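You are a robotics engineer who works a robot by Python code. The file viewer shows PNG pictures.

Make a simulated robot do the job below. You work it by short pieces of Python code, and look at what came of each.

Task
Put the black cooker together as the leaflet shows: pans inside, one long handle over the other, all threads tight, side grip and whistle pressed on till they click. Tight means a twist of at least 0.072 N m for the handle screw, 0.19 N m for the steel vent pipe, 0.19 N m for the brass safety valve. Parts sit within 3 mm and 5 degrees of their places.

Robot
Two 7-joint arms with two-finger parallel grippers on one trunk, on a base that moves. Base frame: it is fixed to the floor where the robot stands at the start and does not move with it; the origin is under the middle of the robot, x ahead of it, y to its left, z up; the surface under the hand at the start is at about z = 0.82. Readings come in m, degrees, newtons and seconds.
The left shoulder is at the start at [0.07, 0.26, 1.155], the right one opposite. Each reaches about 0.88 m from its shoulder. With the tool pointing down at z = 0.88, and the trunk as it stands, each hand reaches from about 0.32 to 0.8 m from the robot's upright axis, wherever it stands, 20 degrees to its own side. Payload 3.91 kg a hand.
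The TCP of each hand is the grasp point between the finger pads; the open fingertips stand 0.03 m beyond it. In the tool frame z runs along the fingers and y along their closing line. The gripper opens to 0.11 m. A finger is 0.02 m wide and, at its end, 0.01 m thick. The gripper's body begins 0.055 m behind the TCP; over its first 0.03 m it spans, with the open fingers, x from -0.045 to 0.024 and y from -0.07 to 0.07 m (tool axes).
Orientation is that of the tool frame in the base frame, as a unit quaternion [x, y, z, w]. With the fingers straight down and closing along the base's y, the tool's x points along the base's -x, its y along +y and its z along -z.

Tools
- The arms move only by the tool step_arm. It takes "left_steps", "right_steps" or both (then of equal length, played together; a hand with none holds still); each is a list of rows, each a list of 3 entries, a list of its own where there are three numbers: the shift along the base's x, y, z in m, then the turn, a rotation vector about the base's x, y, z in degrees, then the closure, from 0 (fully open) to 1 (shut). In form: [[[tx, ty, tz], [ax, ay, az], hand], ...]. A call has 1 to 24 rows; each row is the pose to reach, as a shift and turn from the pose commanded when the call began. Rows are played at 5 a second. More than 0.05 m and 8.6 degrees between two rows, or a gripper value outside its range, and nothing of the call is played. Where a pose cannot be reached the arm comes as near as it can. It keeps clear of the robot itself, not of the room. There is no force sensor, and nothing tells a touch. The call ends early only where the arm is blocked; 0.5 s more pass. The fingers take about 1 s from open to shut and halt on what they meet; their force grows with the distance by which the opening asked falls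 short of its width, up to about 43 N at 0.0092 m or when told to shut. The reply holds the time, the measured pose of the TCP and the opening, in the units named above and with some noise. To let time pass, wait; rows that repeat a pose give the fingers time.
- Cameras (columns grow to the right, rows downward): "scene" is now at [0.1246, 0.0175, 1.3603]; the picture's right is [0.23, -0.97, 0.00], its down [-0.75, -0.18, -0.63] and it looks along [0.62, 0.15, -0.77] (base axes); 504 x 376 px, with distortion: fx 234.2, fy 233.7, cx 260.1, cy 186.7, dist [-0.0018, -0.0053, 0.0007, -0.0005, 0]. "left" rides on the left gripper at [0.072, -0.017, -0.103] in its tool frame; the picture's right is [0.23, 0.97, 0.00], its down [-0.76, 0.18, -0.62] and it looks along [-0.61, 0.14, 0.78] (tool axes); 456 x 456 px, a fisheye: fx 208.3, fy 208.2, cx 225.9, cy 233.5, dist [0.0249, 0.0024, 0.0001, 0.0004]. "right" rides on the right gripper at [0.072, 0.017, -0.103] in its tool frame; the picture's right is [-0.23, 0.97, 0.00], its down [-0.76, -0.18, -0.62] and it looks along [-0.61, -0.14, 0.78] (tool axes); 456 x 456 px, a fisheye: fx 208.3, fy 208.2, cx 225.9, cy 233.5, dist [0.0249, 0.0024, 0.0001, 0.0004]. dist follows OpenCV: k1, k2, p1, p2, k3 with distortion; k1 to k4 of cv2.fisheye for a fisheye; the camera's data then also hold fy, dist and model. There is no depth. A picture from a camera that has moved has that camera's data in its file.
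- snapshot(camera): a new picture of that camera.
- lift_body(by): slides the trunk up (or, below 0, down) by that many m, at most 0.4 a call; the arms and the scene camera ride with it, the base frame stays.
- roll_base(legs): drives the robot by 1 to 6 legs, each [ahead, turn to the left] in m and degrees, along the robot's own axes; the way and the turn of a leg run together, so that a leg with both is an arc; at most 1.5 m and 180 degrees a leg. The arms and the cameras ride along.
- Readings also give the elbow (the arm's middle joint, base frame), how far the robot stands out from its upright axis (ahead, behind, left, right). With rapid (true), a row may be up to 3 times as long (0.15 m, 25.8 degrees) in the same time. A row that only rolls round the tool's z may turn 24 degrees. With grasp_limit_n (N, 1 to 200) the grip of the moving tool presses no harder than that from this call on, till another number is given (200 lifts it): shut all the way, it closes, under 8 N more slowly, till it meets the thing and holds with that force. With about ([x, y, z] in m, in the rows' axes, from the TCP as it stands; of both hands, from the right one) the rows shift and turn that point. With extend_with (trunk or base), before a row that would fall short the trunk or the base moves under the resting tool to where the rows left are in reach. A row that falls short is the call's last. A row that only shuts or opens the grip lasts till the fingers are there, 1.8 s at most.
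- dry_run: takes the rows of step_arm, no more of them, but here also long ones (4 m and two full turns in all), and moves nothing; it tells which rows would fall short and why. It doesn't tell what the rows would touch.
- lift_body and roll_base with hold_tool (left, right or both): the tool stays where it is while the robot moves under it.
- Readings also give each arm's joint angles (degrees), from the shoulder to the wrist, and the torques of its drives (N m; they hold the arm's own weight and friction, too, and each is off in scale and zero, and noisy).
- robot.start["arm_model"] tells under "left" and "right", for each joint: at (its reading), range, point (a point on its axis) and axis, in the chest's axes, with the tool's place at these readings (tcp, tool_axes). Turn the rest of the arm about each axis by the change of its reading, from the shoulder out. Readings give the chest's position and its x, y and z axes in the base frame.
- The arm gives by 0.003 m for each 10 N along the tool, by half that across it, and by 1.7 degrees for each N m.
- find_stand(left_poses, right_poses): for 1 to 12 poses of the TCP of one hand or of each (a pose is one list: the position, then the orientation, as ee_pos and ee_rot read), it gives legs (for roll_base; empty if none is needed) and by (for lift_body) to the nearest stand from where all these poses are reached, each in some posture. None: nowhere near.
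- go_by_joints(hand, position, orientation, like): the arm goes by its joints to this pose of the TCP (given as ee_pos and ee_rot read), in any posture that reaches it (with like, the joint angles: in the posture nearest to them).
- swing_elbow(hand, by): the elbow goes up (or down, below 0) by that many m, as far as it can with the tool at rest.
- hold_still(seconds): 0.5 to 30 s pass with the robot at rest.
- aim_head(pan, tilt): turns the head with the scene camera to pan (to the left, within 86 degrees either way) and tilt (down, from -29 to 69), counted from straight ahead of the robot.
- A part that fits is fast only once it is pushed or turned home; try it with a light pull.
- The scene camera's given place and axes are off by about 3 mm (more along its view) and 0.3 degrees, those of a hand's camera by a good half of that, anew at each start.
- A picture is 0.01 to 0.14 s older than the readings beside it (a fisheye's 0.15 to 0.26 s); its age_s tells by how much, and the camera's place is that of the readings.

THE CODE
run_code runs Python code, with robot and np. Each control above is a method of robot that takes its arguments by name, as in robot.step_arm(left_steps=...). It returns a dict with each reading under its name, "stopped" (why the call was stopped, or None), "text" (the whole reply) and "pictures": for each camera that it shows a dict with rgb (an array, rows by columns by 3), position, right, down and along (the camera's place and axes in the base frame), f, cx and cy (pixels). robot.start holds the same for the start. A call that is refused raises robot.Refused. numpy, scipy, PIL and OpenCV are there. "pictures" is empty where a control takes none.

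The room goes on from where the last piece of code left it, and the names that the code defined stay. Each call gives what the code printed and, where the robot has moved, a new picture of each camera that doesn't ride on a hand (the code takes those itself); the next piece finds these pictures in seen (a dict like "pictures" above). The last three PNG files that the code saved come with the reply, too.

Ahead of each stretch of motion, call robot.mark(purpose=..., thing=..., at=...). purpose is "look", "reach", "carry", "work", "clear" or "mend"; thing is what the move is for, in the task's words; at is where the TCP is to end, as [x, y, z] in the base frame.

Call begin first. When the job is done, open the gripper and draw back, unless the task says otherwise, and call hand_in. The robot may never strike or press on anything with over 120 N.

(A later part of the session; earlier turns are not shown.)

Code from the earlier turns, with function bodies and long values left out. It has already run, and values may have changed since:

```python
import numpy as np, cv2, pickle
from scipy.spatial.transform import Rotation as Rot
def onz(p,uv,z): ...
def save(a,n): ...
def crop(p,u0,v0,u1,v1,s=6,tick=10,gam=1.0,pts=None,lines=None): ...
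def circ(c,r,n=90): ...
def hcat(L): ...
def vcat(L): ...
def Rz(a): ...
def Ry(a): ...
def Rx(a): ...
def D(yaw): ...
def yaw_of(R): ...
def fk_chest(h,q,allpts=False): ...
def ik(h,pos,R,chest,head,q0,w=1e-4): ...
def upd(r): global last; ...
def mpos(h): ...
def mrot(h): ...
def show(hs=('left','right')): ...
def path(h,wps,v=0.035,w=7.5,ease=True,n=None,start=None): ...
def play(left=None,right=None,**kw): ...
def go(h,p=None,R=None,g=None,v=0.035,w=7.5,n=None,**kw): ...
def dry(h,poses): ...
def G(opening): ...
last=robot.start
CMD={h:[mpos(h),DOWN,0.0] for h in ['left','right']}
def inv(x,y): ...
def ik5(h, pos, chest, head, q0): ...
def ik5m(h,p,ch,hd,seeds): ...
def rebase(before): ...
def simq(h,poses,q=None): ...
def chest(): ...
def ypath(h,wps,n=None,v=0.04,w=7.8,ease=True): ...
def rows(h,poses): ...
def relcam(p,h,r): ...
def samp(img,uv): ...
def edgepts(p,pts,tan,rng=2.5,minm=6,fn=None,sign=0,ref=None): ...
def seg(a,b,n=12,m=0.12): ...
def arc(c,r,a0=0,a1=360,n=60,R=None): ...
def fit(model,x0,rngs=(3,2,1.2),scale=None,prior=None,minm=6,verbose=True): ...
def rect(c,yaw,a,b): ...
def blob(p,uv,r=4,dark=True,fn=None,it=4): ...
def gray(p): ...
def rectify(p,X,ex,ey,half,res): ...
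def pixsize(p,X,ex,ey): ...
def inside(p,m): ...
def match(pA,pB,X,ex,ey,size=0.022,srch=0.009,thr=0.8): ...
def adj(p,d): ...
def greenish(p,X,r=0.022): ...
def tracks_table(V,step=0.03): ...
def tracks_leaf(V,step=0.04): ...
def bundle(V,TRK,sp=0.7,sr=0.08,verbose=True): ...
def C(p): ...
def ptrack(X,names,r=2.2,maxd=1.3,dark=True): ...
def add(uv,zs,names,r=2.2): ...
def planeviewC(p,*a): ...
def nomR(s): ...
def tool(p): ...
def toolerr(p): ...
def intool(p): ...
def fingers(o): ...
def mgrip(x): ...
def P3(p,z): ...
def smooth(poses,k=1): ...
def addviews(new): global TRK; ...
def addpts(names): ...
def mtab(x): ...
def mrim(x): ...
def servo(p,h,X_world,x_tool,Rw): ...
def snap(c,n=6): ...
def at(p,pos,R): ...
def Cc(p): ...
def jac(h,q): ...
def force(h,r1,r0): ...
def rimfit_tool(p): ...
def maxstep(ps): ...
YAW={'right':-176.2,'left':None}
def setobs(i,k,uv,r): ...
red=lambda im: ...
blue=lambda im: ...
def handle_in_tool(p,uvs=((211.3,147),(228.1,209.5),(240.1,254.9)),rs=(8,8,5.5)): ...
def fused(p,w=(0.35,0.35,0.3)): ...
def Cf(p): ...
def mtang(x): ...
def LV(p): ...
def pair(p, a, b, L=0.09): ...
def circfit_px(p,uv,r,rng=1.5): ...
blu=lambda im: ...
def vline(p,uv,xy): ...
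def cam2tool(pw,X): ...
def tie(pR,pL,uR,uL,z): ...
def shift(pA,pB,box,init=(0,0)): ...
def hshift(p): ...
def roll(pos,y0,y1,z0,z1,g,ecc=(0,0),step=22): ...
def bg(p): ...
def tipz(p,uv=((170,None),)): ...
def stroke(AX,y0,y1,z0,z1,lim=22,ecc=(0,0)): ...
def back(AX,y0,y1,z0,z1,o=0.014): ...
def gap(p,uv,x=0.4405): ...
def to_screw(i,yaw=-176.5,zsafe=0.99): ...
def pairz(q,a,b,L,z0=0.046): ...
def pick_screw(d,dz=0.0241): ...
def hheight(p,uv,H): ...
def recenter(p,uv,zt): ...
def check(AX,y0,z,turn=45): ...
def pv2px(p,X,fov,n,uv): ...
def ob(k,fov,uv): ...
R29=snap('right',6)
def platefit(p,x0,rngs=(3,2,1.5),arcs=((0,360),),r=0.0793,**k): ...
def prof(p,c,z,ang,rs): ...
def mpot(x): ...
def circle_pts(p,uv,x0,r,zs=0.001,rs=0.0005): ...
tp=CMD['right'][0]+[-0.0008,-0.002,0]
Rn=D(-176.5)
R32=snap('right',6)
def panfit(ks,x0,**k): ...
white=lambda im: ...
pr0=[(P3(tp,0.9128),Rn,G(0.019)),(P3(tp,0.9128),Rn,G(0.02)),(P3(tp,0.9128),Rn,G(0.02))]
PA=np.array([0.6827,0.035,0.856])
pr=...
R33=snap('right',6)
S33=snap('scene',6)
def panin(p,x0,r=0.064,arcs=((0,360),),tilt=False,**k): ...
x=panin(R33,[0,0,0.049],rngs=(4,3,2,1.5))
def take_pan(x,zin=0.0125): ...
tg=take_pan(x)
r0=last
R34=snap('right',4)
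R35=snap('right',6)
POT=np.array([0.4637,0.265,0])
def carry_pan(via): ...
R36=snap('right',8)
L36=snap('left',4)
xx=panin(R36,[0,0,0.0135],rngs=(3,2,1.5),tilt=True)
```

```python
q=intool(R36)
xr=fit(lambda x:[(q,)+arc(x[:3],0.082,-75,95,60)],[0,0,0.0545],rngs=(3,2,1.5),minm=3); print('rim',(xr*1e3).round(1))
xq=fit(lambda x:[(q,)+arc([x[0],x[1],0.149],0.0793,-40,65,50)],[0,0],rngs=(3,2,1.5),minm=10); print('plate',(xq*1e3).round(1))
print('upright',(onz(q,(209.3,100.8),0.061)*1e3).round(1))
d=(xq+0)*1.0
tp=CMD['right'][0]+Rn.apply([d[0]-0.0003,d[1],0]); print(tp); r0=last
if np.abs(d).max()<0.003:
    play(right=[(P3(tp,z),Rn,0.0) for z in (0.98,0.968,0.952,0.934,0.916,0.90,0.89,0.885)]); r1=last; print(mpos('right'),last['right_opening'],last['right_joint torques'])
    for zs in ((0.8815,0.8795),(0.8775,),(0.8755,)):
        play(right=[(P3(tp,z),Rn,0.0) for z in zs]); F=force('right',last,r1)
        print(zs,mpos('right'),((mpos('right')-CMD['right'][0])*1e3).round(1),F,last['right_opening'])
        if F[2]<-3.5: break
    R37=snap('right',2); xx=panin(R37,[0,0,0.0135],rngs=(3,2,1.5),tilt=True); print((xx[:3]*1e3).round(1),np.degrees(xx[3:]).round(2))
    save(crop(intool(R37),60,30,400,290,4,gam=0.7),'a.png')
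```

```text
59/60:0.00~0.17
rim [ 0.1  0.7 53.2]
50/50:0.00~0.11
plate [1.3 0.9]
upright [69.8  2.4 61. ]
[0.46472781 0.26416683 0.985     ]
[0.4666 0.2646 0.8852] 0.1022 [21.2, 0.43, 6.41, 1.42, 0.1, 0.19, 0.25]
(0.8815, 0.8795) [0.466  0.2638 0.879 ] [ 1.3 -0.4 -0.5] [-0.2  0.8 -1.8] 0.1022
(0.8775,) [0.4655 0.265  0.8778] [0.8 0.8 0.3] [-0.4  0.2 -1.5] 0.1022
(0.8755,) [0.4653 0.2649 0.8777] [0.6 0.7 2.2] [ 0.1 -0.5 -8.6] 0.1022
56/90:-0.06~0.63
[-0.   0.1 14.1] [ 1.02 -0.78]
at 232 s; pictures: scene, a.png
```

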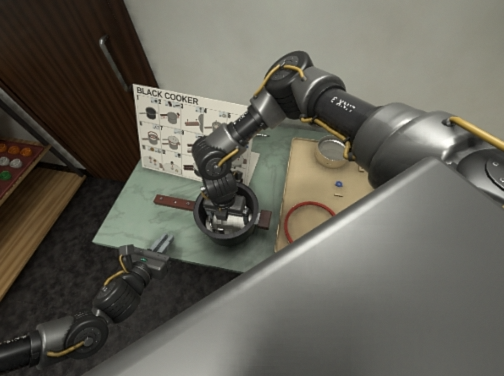

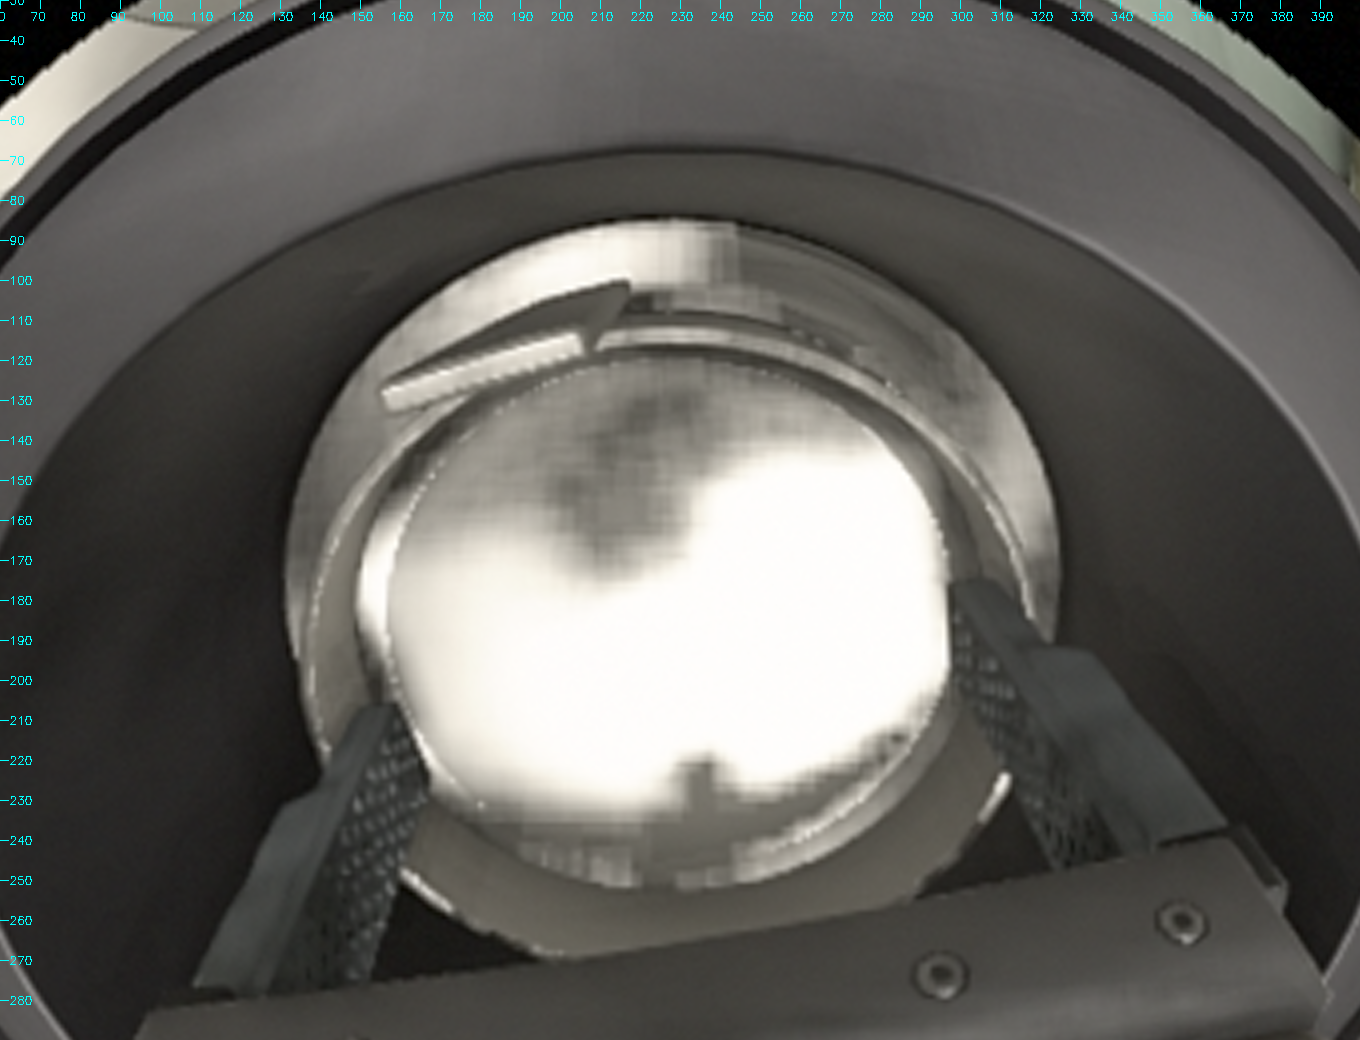

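```python
PB=np.array([0.8318,-0.0381,0.8825])
def leave_pan(zrel,tgt,o=0.09):
    p0=P3(CMD['right'][0],zrel)
    pr0=[(p0,Rn,G(0.092)),(P3(p0,zrel+0.0005),Rn,G(0.09)),(P3(p0,zrel+0.003),Rn,G(0.088))]
    pr=pr0+smooth(path('right',[(P3(p0,0.98),Rn,G(0.088)),([0.56,0.15,1.0],Rn,G(o)),(P3(tgt+[-0.02,0.015,0],tgt[2]+0.04),Rn,G(o)),(tgt,Rn,G(o))],start=pr0[-1],v=0.038))
    print(len(pr),maxstep(pr)); play(right=pr); show(['right'])
robot.mark(purpose='reach',thing='pan',at=[0.832,-0.038,0.895])
leave_pan(0.8772,P3(PB+[-0.0008,0.0012,0],0.931))
R38=snap('right',6); S38=snap('scene',4)
x=panin(R38,[0,0,0.049],rngs=(4,3,2,1.5)); print((x*1e3).round(1))
save(crop(intool(R38),0,0,456,290,3,lines=[circ(x[:3],0.064)]),'a.png'); save(crop(S38,180,170,280,260,7),'b.png')
```

```text
21 (np.float64(0.036), 0.0)
right pos [ 0.8319 -0.0369  0.9302] err(mm) [ 0.9 -0.  -0.8] rerr [-0.12  0.11 -0.18] yaw -176.7 open 0.0895
   q [84.7, 62.0, -122.2, 73.6, -53.8, 7.3, -32.3] tq [16.6, 2.99, 5.52, -1.56, 0.27, 0.08, 0.25]
   t 237.5 stopped None chest [0.0849, 0.0367, 1.3656] base [0.0865, 0.0341, 46.4]
78/90:-0.00~0.19
[-1.2 -0.2 50.1  0.  -0. ]
at 237 s; pictures: scene, a.png, b.png
```

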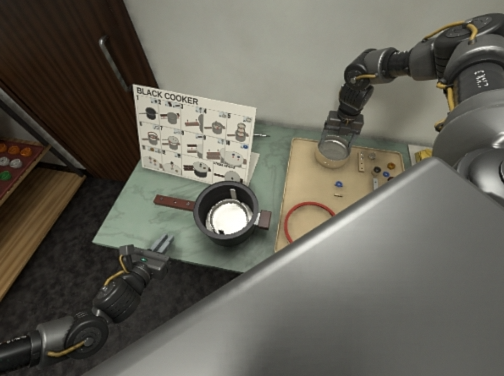

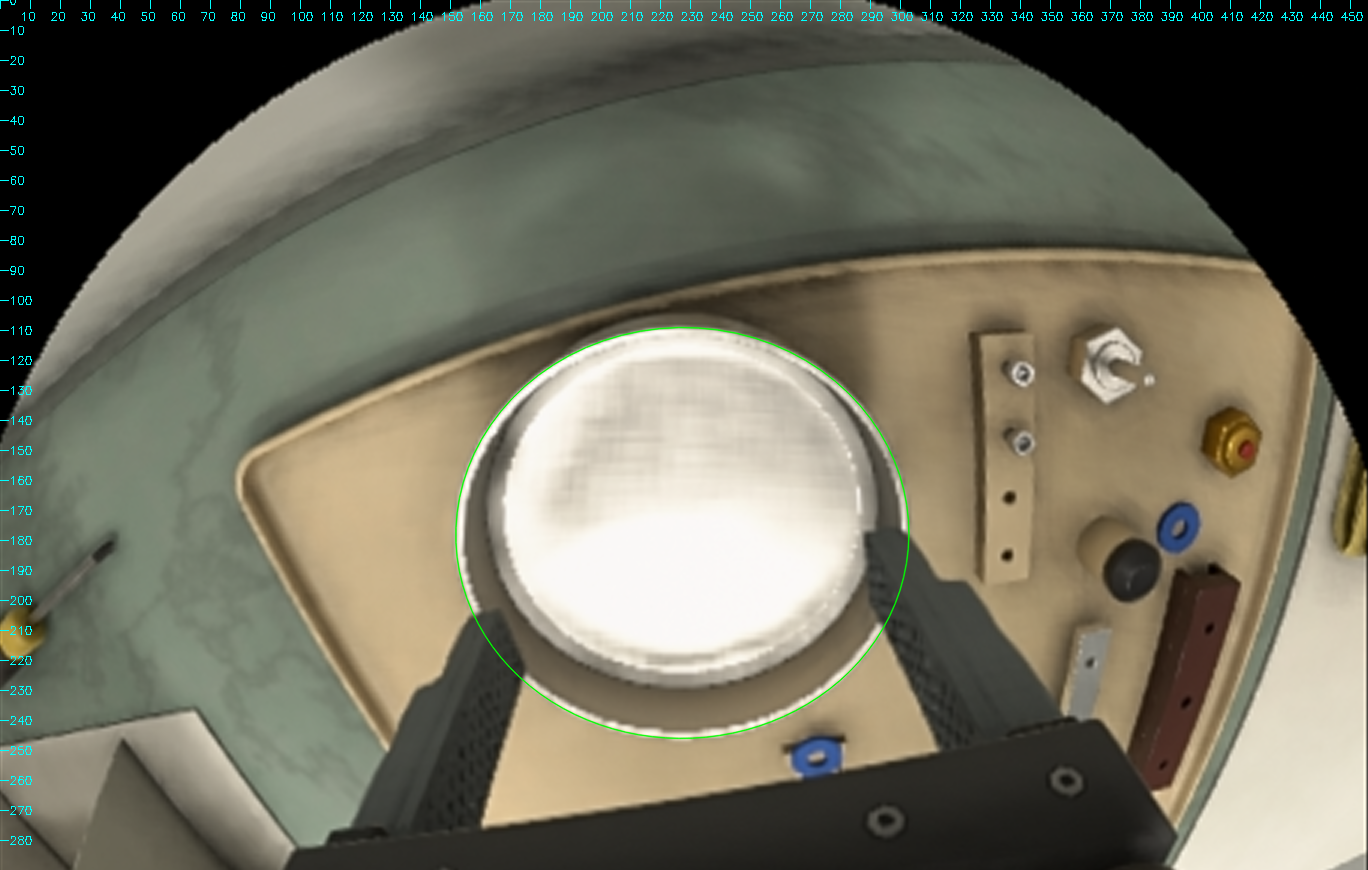

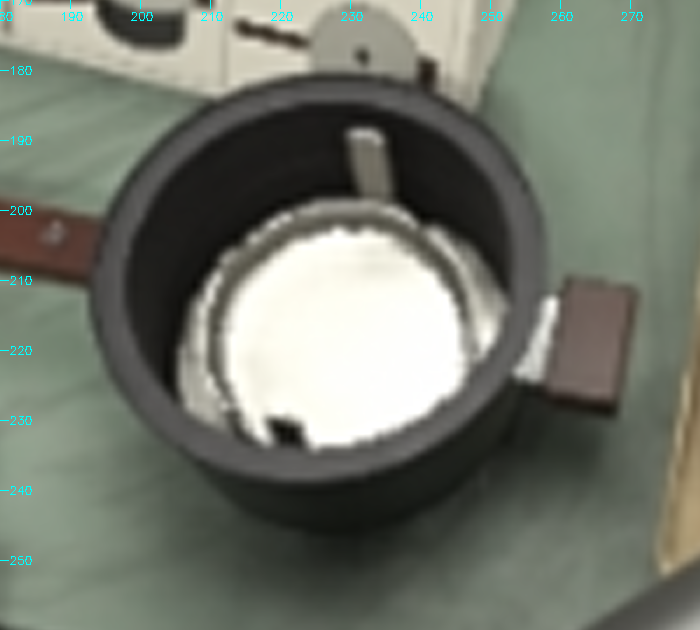

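```python
print('back edge',onz(Cf(R38),[(100,81),(200,35),(300,20)],0.822).round(3))
def take_pan(x,zin=0.0125):
    Rr=CMD['right'][1]; z0=CMD['right'][0][2]; tg=CMD['right'][0]+Rr.apply([x[0],x[1],x[2]-zin])
    pr=[(P3(tg,z0+f*(tg[2]-z0)),Rr,G(0.09)) for f in (0.2,0.5,0.8,0.96,1)]+[(tg,Rr,0.0)]
    play(right=pr); print('spread',last['right_opening'],mpos('right')); return tg
def carry_pan(tg,dest):
    robot.mark(purpose='carry',thing='pan',at=[0.465,0.264,0.9])
    pr0=[(P3(tg,tg[2]+dz),Rn,0.0) for dz in (0.003,0.011,0.024)]
    pr=pr0+smooth(path('right',[(P3(tg+[-0.02,0.01,0],max(tg[2]+0.06,0.95)),Rn,0.0),([0.57,0.14,1.005],Rn,0.0),(P3(dest+[0.005,-0.01,0],1.0),Rn,0.0),(P3(dest,0.985),Rn,0.0)],v=0.036,start=pr0[-1]))
    print(len(pr),maxstep(pr)); play(right=pr); show(['right'])
tg=take_pan(x)
if 0.1<last['right_opening']<0.105:
    carry_pan(tg,tp)
    R39=snap('right',2); q=intool(R39)
    xx=panin(R39,[0,0,0.0135],rngs=(3,2,1.5),tilt=True); print((xx[:3]*1e3).round(1),np.degrees(xx[3:]).round(2))
    xr=fit(lambda x:[(q,)+arc(x[:3],0.082,-75,95,60)],[0,0,0.0535],rngs=(3,2,1.5),minm=3); print('rim',(xr*1e3).round(1))
    xq=fit(lambda x:[(q,)+arc([x[0],x[1],0.148],0.0793,-40,65,50)],[0,0],rngs=(3,2,1.5),minm=10); print('plate',(xq*1e3).round(1))
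    save(crop(q,130,60,330,160,7,gam=0.9,lines=[circ([0,0,0.118],0.064)]),'a.png')
```

```text
back edge [[ 0.955  0.072  0.822]
 [ 0.967 -0.036  0.822]
 [ 0.973 -0.13   0.822]]
spread 0.1024 [ 0.8312 -0.0371  0.8936]
19 (np.float64(0.035), 0.0)
right pos [0.4654 0.2636 0.9857] err(mm) [ 0.7 -0.6  0.7] rerr [-0.23  0.11 -0.18] yaw -176.7 open 0.1024
   q [88.3, 15.2, -112.9, 111.1, -68.8, -9.6, 47.4] tq [20.16, 0.64, 6.75, 0.33, 0.18, 0.09, 0.19]
   t 248.0 stopped None chest [0.0852, 0.0364, 1.3631] base [0.0865, 0.0341, 46.4]
61/90:0.00~0.44
[-0.2 -0.  11.3] [-0.2  -0.11]
59/60:0.01~0.20
rim [-0.8  0.1 53.5]
50/50:0.00~0.11
plate [ 0.3 -0. ]
at 249 s; pictures: scene, a.png
```

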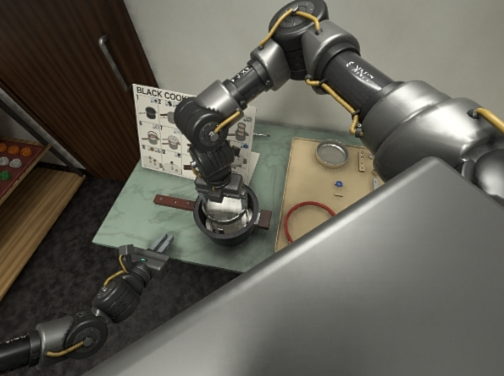

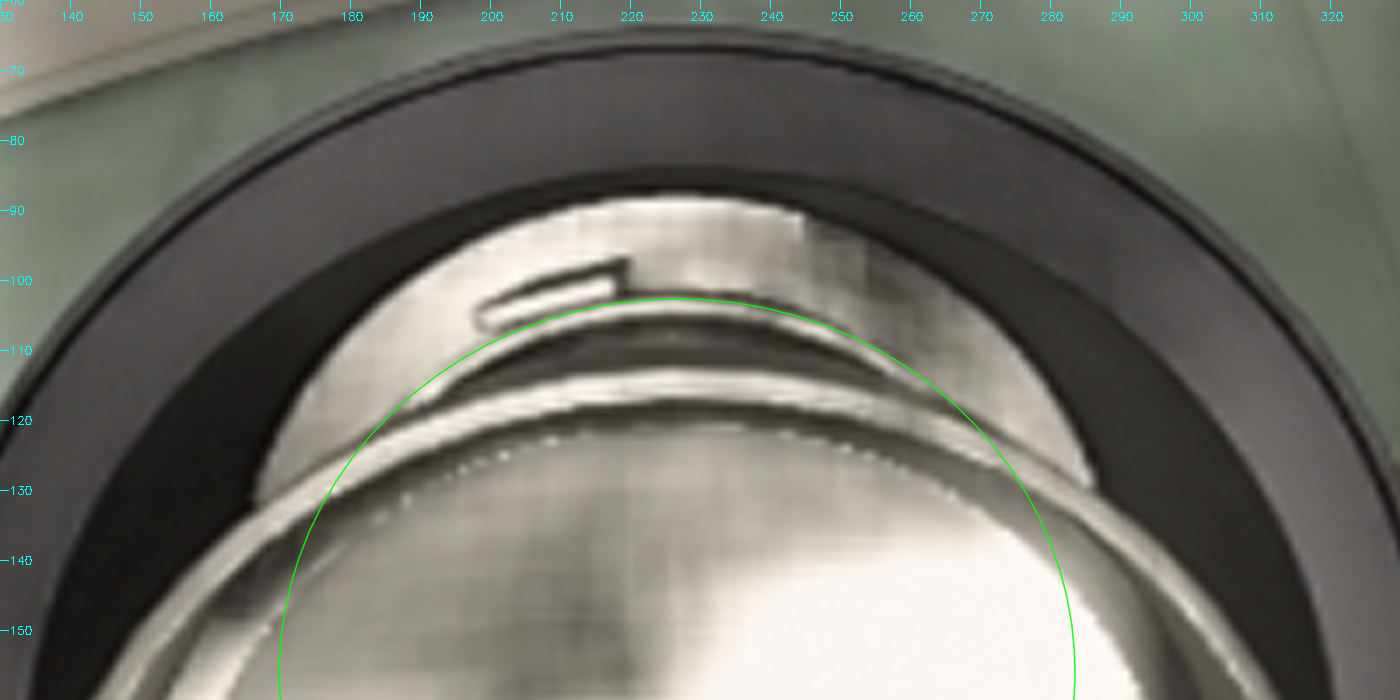

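```python
def set_pan(zc):
    r0=last
    play(right=[(P3(tp,z),Rn,0.0) for z in np.array([0.06,0.2,0.4,0.6,0.78,0.9,0.97,1])*(zc+0.003-0.985)+0.985]); r1=last; print(mpos('right'),last['right_joint torques'])
    for zs in ((zc+0.0005,zc-0.0015),(zc-0.0035,)):
        play(right=[(P3(tp,z),Rn,0.0) for z in zs]); F=force('right',last,r1)
        print(zs,mpos('right'),((mpos('right')-CMD['right'][0])*1e3).round(1),F,last['right_opening'])
        if F[2]<-3: break
set_pan(0.9045)
R40=snap('right',2); q=intool(R40); xx=panin(R40,[0,0,0.0125],rngs=(3,2,1.5),tilt=True); print((xx[:3]*1e3).round(1),np.degrees(xx[3:]).round(2))
save(crop(q,60,30,400,290,4,gam=0.7),'a.png')
```

```text
[0.4655 0.263  0.9063] [21.03, 0.37, 6.44, 1.36, 0.23, 0.08, 0.25]
(0.9049999999999999, 0.903) [0.4663 0.2639 0.9028] [ 1.6 -0.3 -0.2] [ 0.1  0.4 -2.2] 0.1024
(0.901,) [0.4665 0.264  0.9025] [ 1.8 -0.2  1.5] [ 0.1  1.1 -5.8] 0.1024
61/90:-0.06~0.43
[-0.4 -0.3 11.7] [-0.29 -0.41]
at 256 s; pictures: scene, a.png
```

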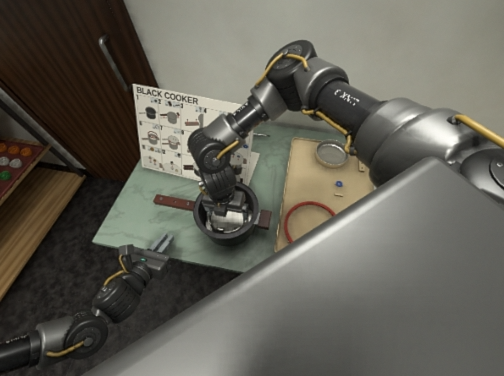

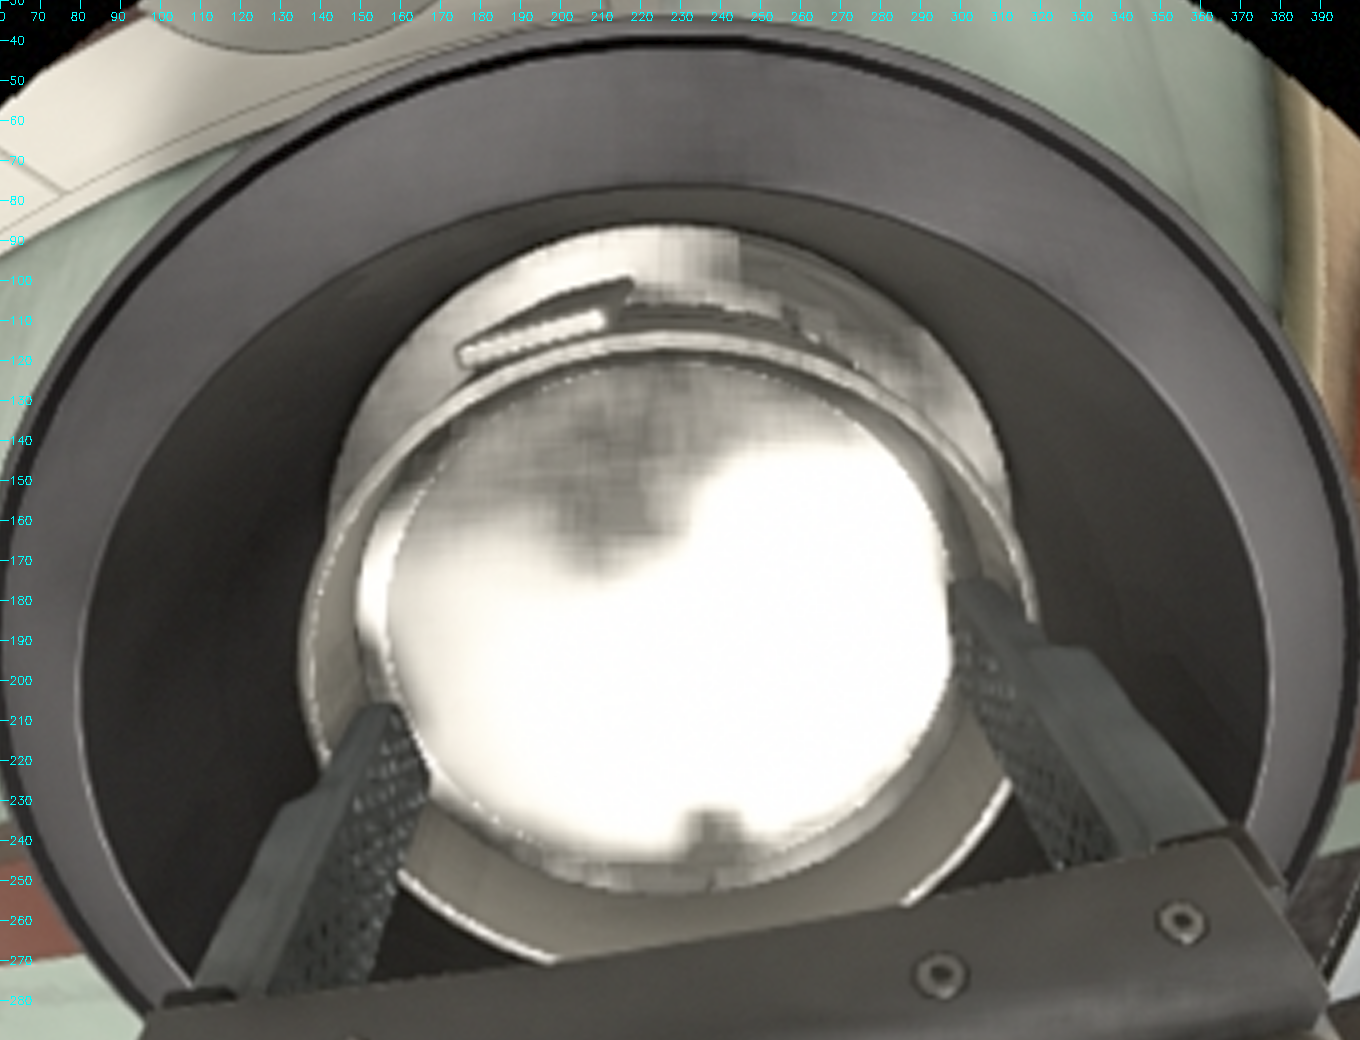

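```python
robot.mark(purpose='reach',thing='pan',at=[0.831,-0.038,0.868])
leave_pan(0.9025,P3(PB+[-0.002,0.0013,0],0.905))
R41=snap('right',6)
x=panin(R41,[0,0,0.049],rngs=(4,3,2,1.5)); print((x*1e3).round(1))
save(crop(intool(R41),100,60,456,290,4,lines=[circ(x[:3],0.064)]),'a.png')
```

```text
20 (np.float64(0.037), 0.0)
right pos [ 0.8321 -0.0366  0.9042] err(mm) [ 2.3  0.2 -0.8] rerr [-0.11 -0.   -0.06] yaw -176.6 open 0.0892
   q [82.0, 59.7, -124.7, 70.9, -49.0, 8.5, -31.4] tq [17.29, 4.08, 5.09, -1.76, 0.21, 0.09, 0.27]
   t 260.6 stopped None chest [0.0855, 0.0354, 1.3653] base [0.0865, 0.0341, 46.4]
78/90:-0.00~0.20
[-0.3  1.2 50.7  0.  -0. ]
at 261 s; pictures: scene, a.png
```

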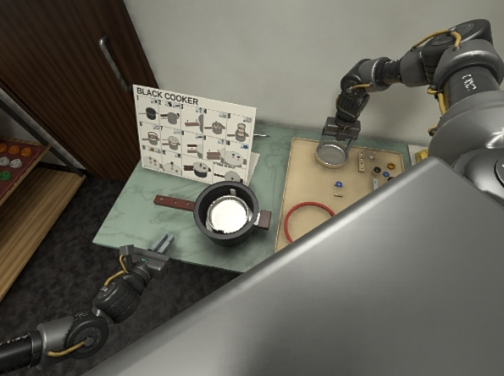

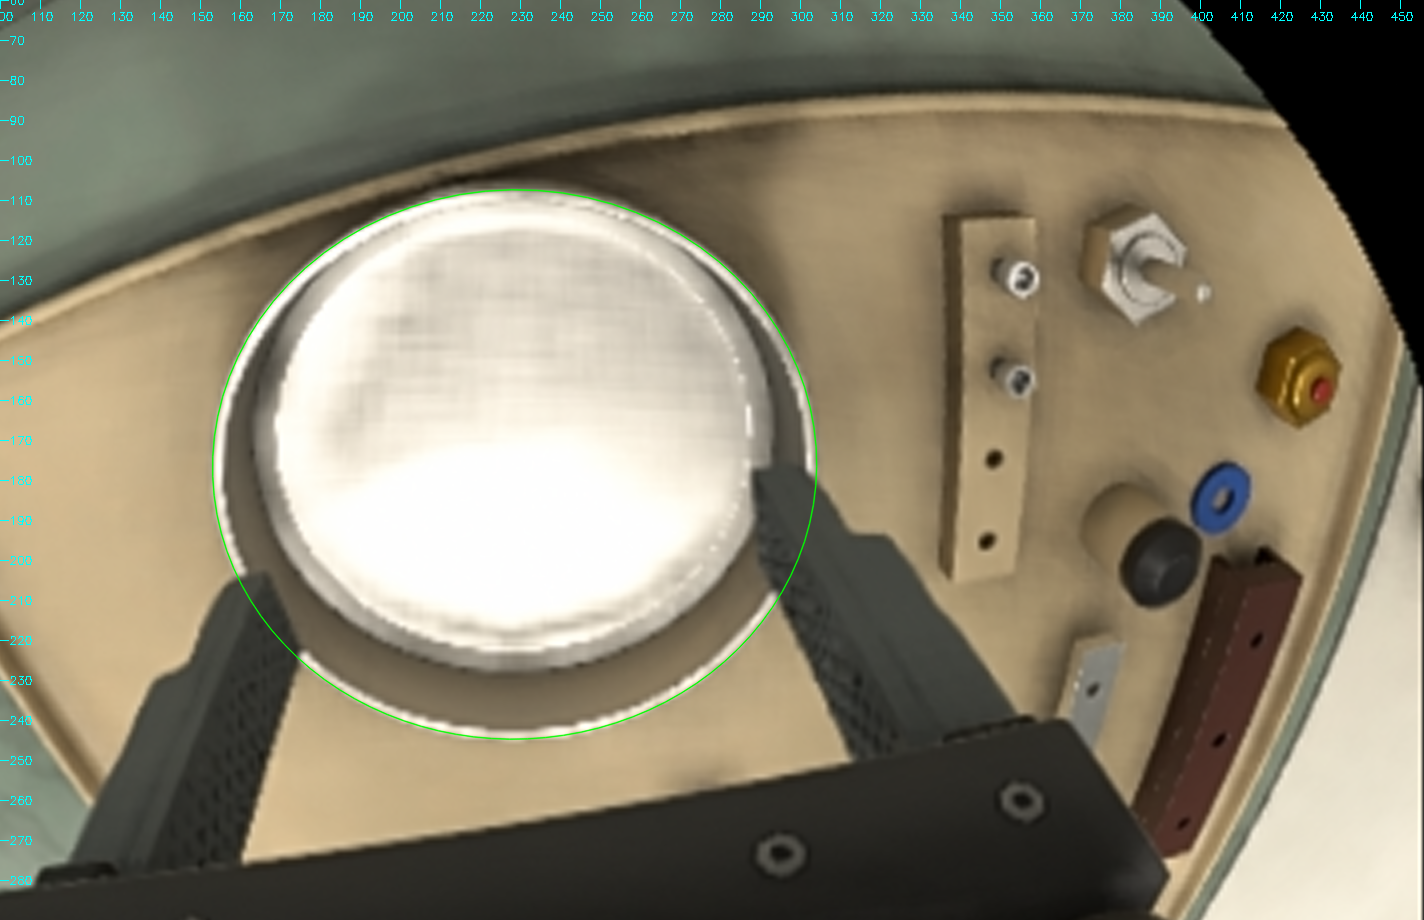

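```python
tg=take_pan(x)
if 0.1<last['right_opening']<0.105:
    carry_pan(tg,tp)
    R42=snap('right',2); q=intool(R42)
    xx=panin(R42,[0,0,0.0125],rngs=(3,2,1.5),tilt=True); print((xx[:3]*1e3).round(1),np.degrees(xx[3:]).round(2))
    xr=fit(lambda x:[(q,)+arc(x[:3],0.082,-75,95,60)],[0,0,0.0535],rngs=(3,2,1.5),minm=3); print('rim',(xr*1e3).round(1))
    xq=fit(lambda x:[(q,)+arc([x[0],x[1],0.148],0.0793,-40,65,50)],[0,0],rngs=(3,2,1.5),minm=10); print('plate',(xq*1e3).round(1))
    save(crop(q,130,60,330,160,7,gam=0.9,lines=[circ([0,0,0.0935],0.064)]),'a.png')
```

```text
spread 0.1023 [ 0.831  -0.038   0.8664]
20 (np.float64(0.034), 0.0)
right pos [0.4661 0.2641 0.9852] err(mm) [ 1.4 -0.1  0.2] rerr [ 0.    0.   -0.06] yaw -176.6 open 0.1023
   q [88.0, 15.5, -112.6, 111.0, -69.0, -9.9, 46.9] tq [21.17, 1.13, 6.86, 0.54, 0.14, 0.18, 0.25]
   t 272.6 stopped None chest [0.0845, 0.0361, 1.3641] base [0.0865, 0.0341, 46.4]
61/90:0.01~0.38
[ 0.1 -0.  12. ] [-0.21 -0.18]
58/60:0.03~0.23
rim [-1.3 -0.2 54.3]
50/50:0.00~0.14
plate [-0.4 -0.3]
at 274 s; pictures: scene, a.png
```

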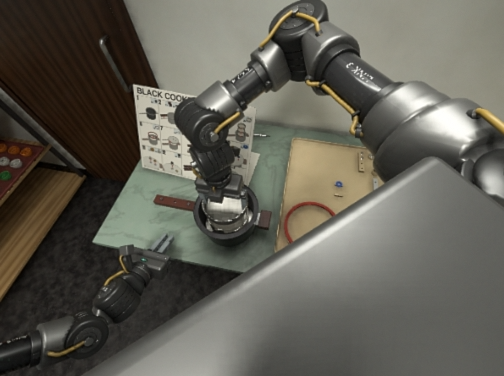

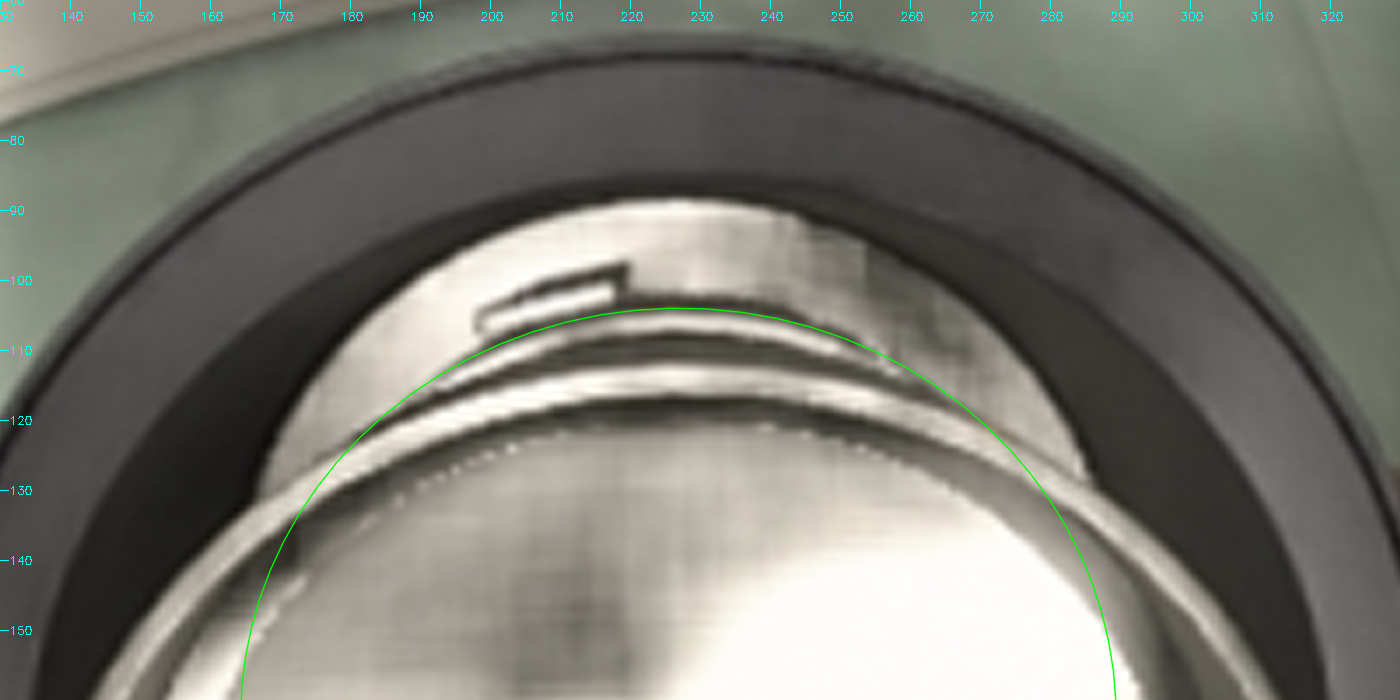

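```python
tp=tp+[-0.0007,0.0001,0]
set_pan(0.9287)
R43=snap('right',2); q=intool(R43); xx=panin(R43,[0,0,0.0125],rngs=(3,2,1.5),tilt=True); print((xx[:3]*1e3).round(1),np.degrees(xx[3:]).round(2))
xr=fit(lambda x:[(q,)+arc(x[:3],0.082,-75,95,60)],[-0.001,0,-0.003],rngs=(4,3,2,1.5),minm=3); print('rim',(xr*1e3).round(1))
save(crop(q,60,30,400,290,4,gam=0.7),'a.png')
save(hcat([crop(R29,200,135,320,200,6),crop(R32,375,105,430,235,6)]),'b.png')
```

```text
[0.4643 0.2645 0.9308] [20.43, 0.12, 6.42, 0.89, 0.26, 0.2, 0.19]
(0.9291999999999999, 0.9272) [0.4642 0.2648 0.929 ] [0.2 0.5 1.8] [ 0.1  0.6 -6. ] 0.1023
61/90:0.01~0.29
[ 0.  -0.1 12. ] [-0.13 -0.06]
59/60:0.01~0.16
rim [ 0.1  0.5 -1.4]
at 279 s; pictures: scene, a.png, b.png
```

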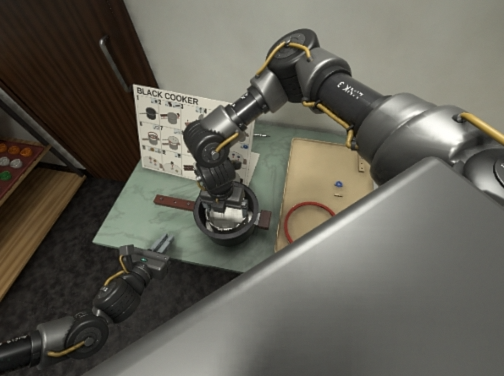

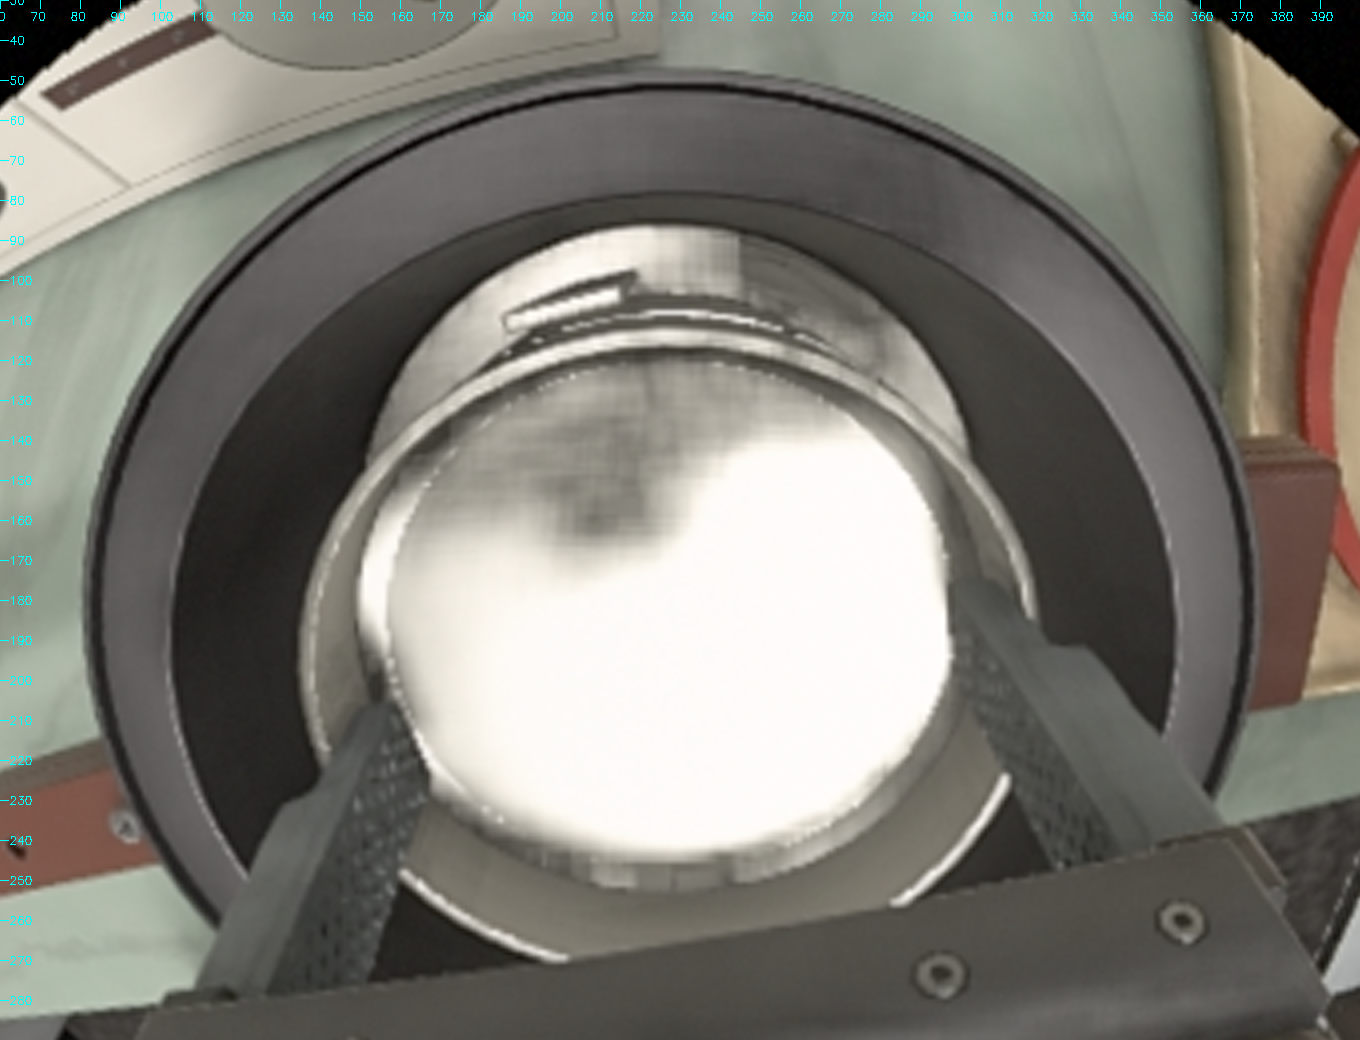

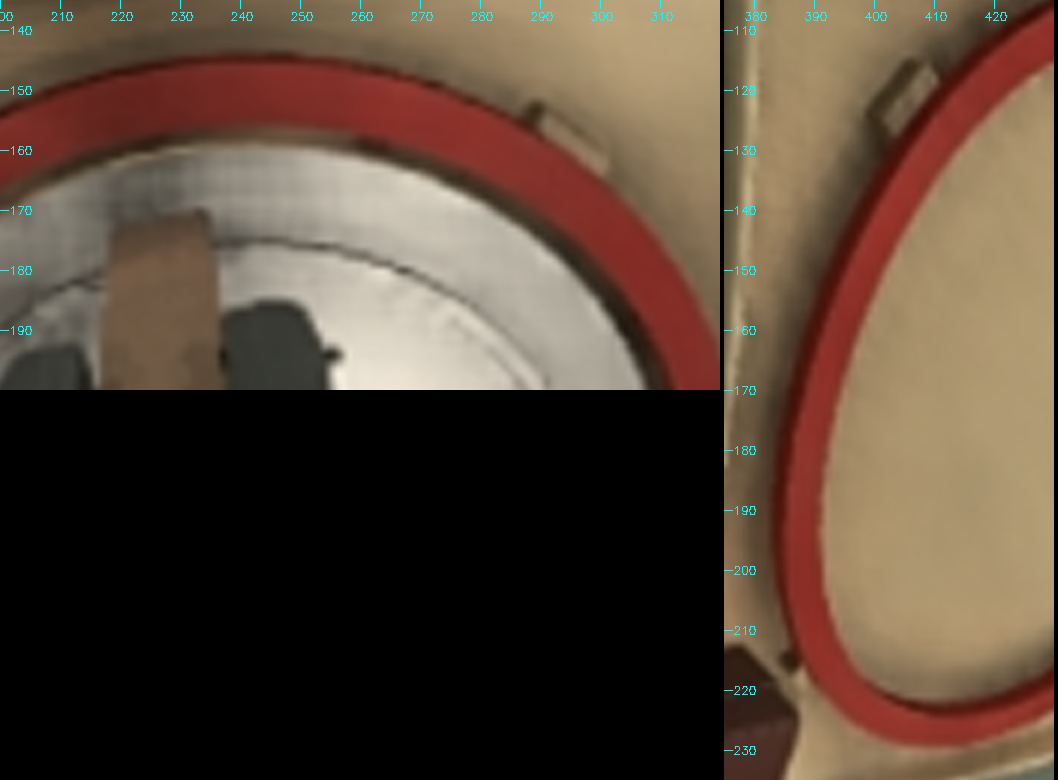

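```python
def lip(p,z0):
    q=intool(p); c=fit(lambda x:[(q,)+arc(x[:3],0.082,-75,95,60)],[0,0,z0],rngs=(4,3,2,1.5),minm=3,verbose=False)
    A=((-100,-50),(70,105))
    r=fit(lambda x:[(q,)+arc(c,x[0],-60,80,50)+(dict(ref=c,sign=-1),)],[0.0937],rngs=(3,2,1.5),verbose=False)[0]
    h=fit(lambda x:[(q,)+arc(c-[0,0,x[0]],r,a,b,25)+(dict(ref=c,sign=1),) for a,b in A],[0.002],rngs=(3,2,1.5),verbose=False)[0]
    print((c*1e3).round(1),'lip r %.4f h %.4f'%(r,h))
lip(R43,-0.0014); lip(R40,-0.028); lip(R42,0.054)
RG=np.array([0.5114,-0.0074,0.839]); gd=np.array([-np.sin(np.radians(3.5)),np.cos(np.radians(3.5)),0]); gpt=RG+0.088*gd
p0=P3(CMD['right'][0],0.9287)
pr0=[(p0,Rn,G(0.092)),(P3(p0,0.929),Rn,G(0.09)),(P3(p0,0.932),Rn,G(0.088))]
pr=pr0+smooth(path('right',[(P3(p0,0.98),Rn,G(0.085)),([0.495,0.13,0.985],Rn,G(0.04)),(P3(gpt,0.955),Rn,G(0.026)),(P3(gpt,0.89),Rn,G(0.024))],start=pr0[-1],v=0.032))
print(len(pr),maxstep(pr)); t=dry('right',pr); print(t)
if 'short' not in t:
    robot.mark(purpose='reach',thing='red ring',at=[float(gpt[0]),float(gpt[1]),0.865])
    play(right=pr); show(['right']); R44=snap('right',8); S44=snap('scene',4)
    save(crop(R44,130,40,456,290,4.3),'a.png'); save(crop(S44,180,170,280,260,7),'b.png')
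```

```text
[ 0.1  0.5 -1.4] lip r 0.0942 h 0.0046
[ -0.8   0.3 -28.2] lip r 0.0942 h 0.0042
[-1.3 -0.2 54.2] lip r 0.0938 h 0.0060
15 (np.float64(0.029), 0.0)
every row is in reach
right pos [0.5079 0.0807 0.8899] err(mm) [ 1.9  0.3 -0.1] rerr [ 0.23  0.01 -0.06] yaw -176.6 open 0.0248
   q [73.5, 40.8, -121.3, 123.2, -59.1, -32.7, 29.6] tq [16.2, 3.55, 4.63, 3.15, 0.2, 0.16, 0.25]
   t 285.5 stopped None chest [0.0843, 0.0362, 1.3632] base [0.0865, 0.0341, 46.4]
at 286 s; pictures: scene, a.png, b.png
```

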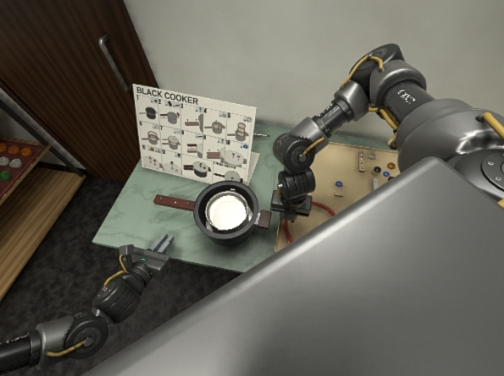

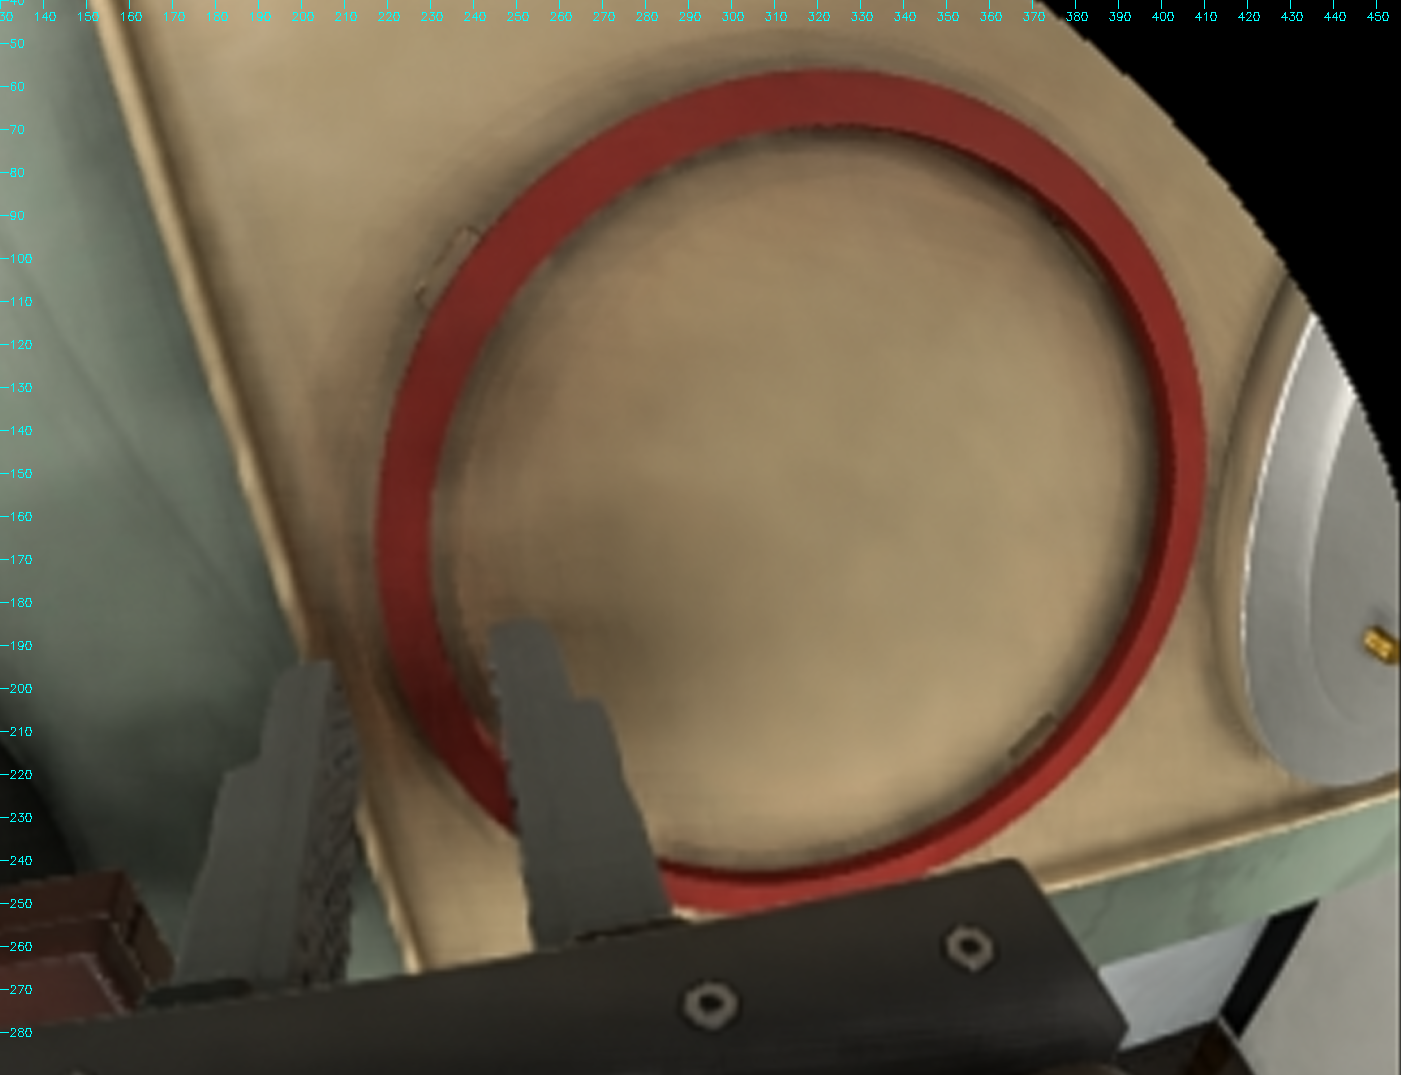

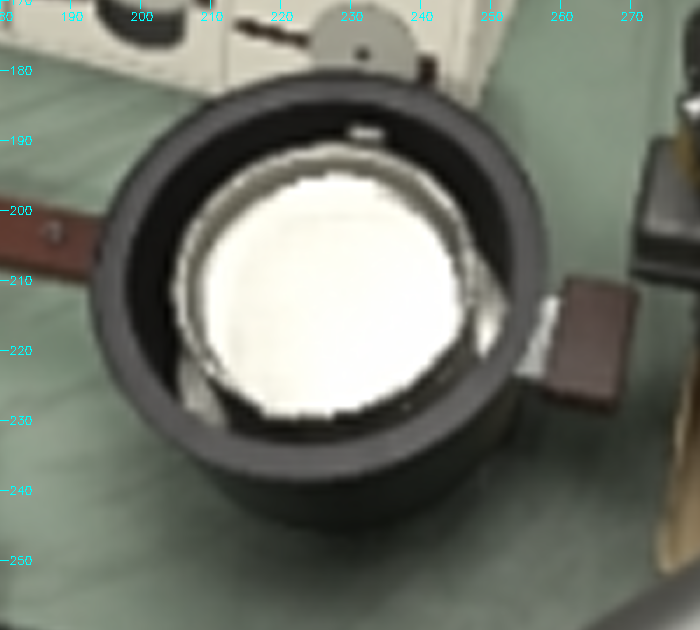

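```python
import inspect
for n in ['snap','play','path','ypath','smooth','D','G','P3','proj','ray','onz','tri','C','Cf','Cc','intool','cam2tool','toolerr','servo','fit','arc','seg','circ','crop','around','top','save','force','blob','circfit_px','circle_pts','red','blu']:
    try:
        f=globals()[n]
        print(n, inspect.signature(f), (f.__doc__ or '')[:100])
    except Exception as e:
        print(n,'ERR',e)
print(CMD, YAW)
save(R44['rgb'] if False else crop(R44,0,0,456,456,2),'a.png')
```

```text
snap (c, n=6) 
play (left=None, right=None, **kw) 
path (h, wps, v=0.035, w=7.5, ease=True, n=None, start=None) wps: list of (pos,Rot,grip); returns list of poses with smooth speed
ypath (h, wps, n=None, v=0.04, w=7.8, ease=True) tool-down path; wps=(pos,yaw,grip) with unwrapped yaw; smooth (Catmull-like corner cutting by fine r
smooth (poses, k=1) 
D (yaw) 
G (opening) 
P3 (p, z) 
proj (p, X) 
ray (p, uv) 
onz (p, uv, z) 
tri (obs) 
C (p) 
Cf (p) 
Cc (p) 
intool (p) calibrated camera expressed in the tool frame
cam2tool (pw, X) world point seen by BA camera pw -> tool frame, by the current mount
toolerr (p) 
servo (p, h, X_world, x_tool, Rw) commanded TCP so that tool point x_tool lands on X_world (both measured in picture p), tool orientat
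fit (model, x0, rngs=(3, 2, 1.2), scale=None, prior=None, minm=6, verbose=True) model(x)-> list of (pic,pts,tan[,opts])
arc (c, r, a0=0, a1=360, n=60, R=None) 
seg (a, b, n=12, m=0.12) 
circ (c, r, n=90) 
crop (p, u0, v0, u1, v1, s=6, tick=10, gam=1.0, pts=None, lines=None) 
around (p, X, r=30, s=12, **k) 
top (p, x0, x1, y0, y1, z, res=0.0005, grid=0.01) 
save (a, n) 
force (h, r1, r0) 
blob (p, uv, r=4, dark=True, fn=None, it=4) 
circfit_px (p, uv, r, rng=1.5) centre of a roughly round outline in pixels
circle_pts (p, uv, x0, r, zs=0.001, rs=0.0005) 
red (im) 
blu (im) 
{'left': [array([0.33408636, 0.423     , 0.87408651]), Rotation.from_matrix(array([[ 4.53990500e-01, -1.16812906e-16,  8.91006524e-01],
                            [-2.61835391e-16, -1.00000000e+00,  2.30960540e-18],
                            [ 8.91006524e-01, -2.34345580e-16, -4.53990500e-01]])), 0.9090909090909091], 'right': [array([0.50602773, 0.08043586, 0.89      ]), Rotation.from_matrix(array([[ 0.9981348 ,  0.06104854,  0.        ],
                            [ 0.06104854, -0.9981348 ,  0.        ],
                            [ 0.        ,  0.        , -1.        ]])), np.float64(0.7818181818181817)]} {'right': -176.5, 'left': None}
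at 286 s; pictures: a.png
```

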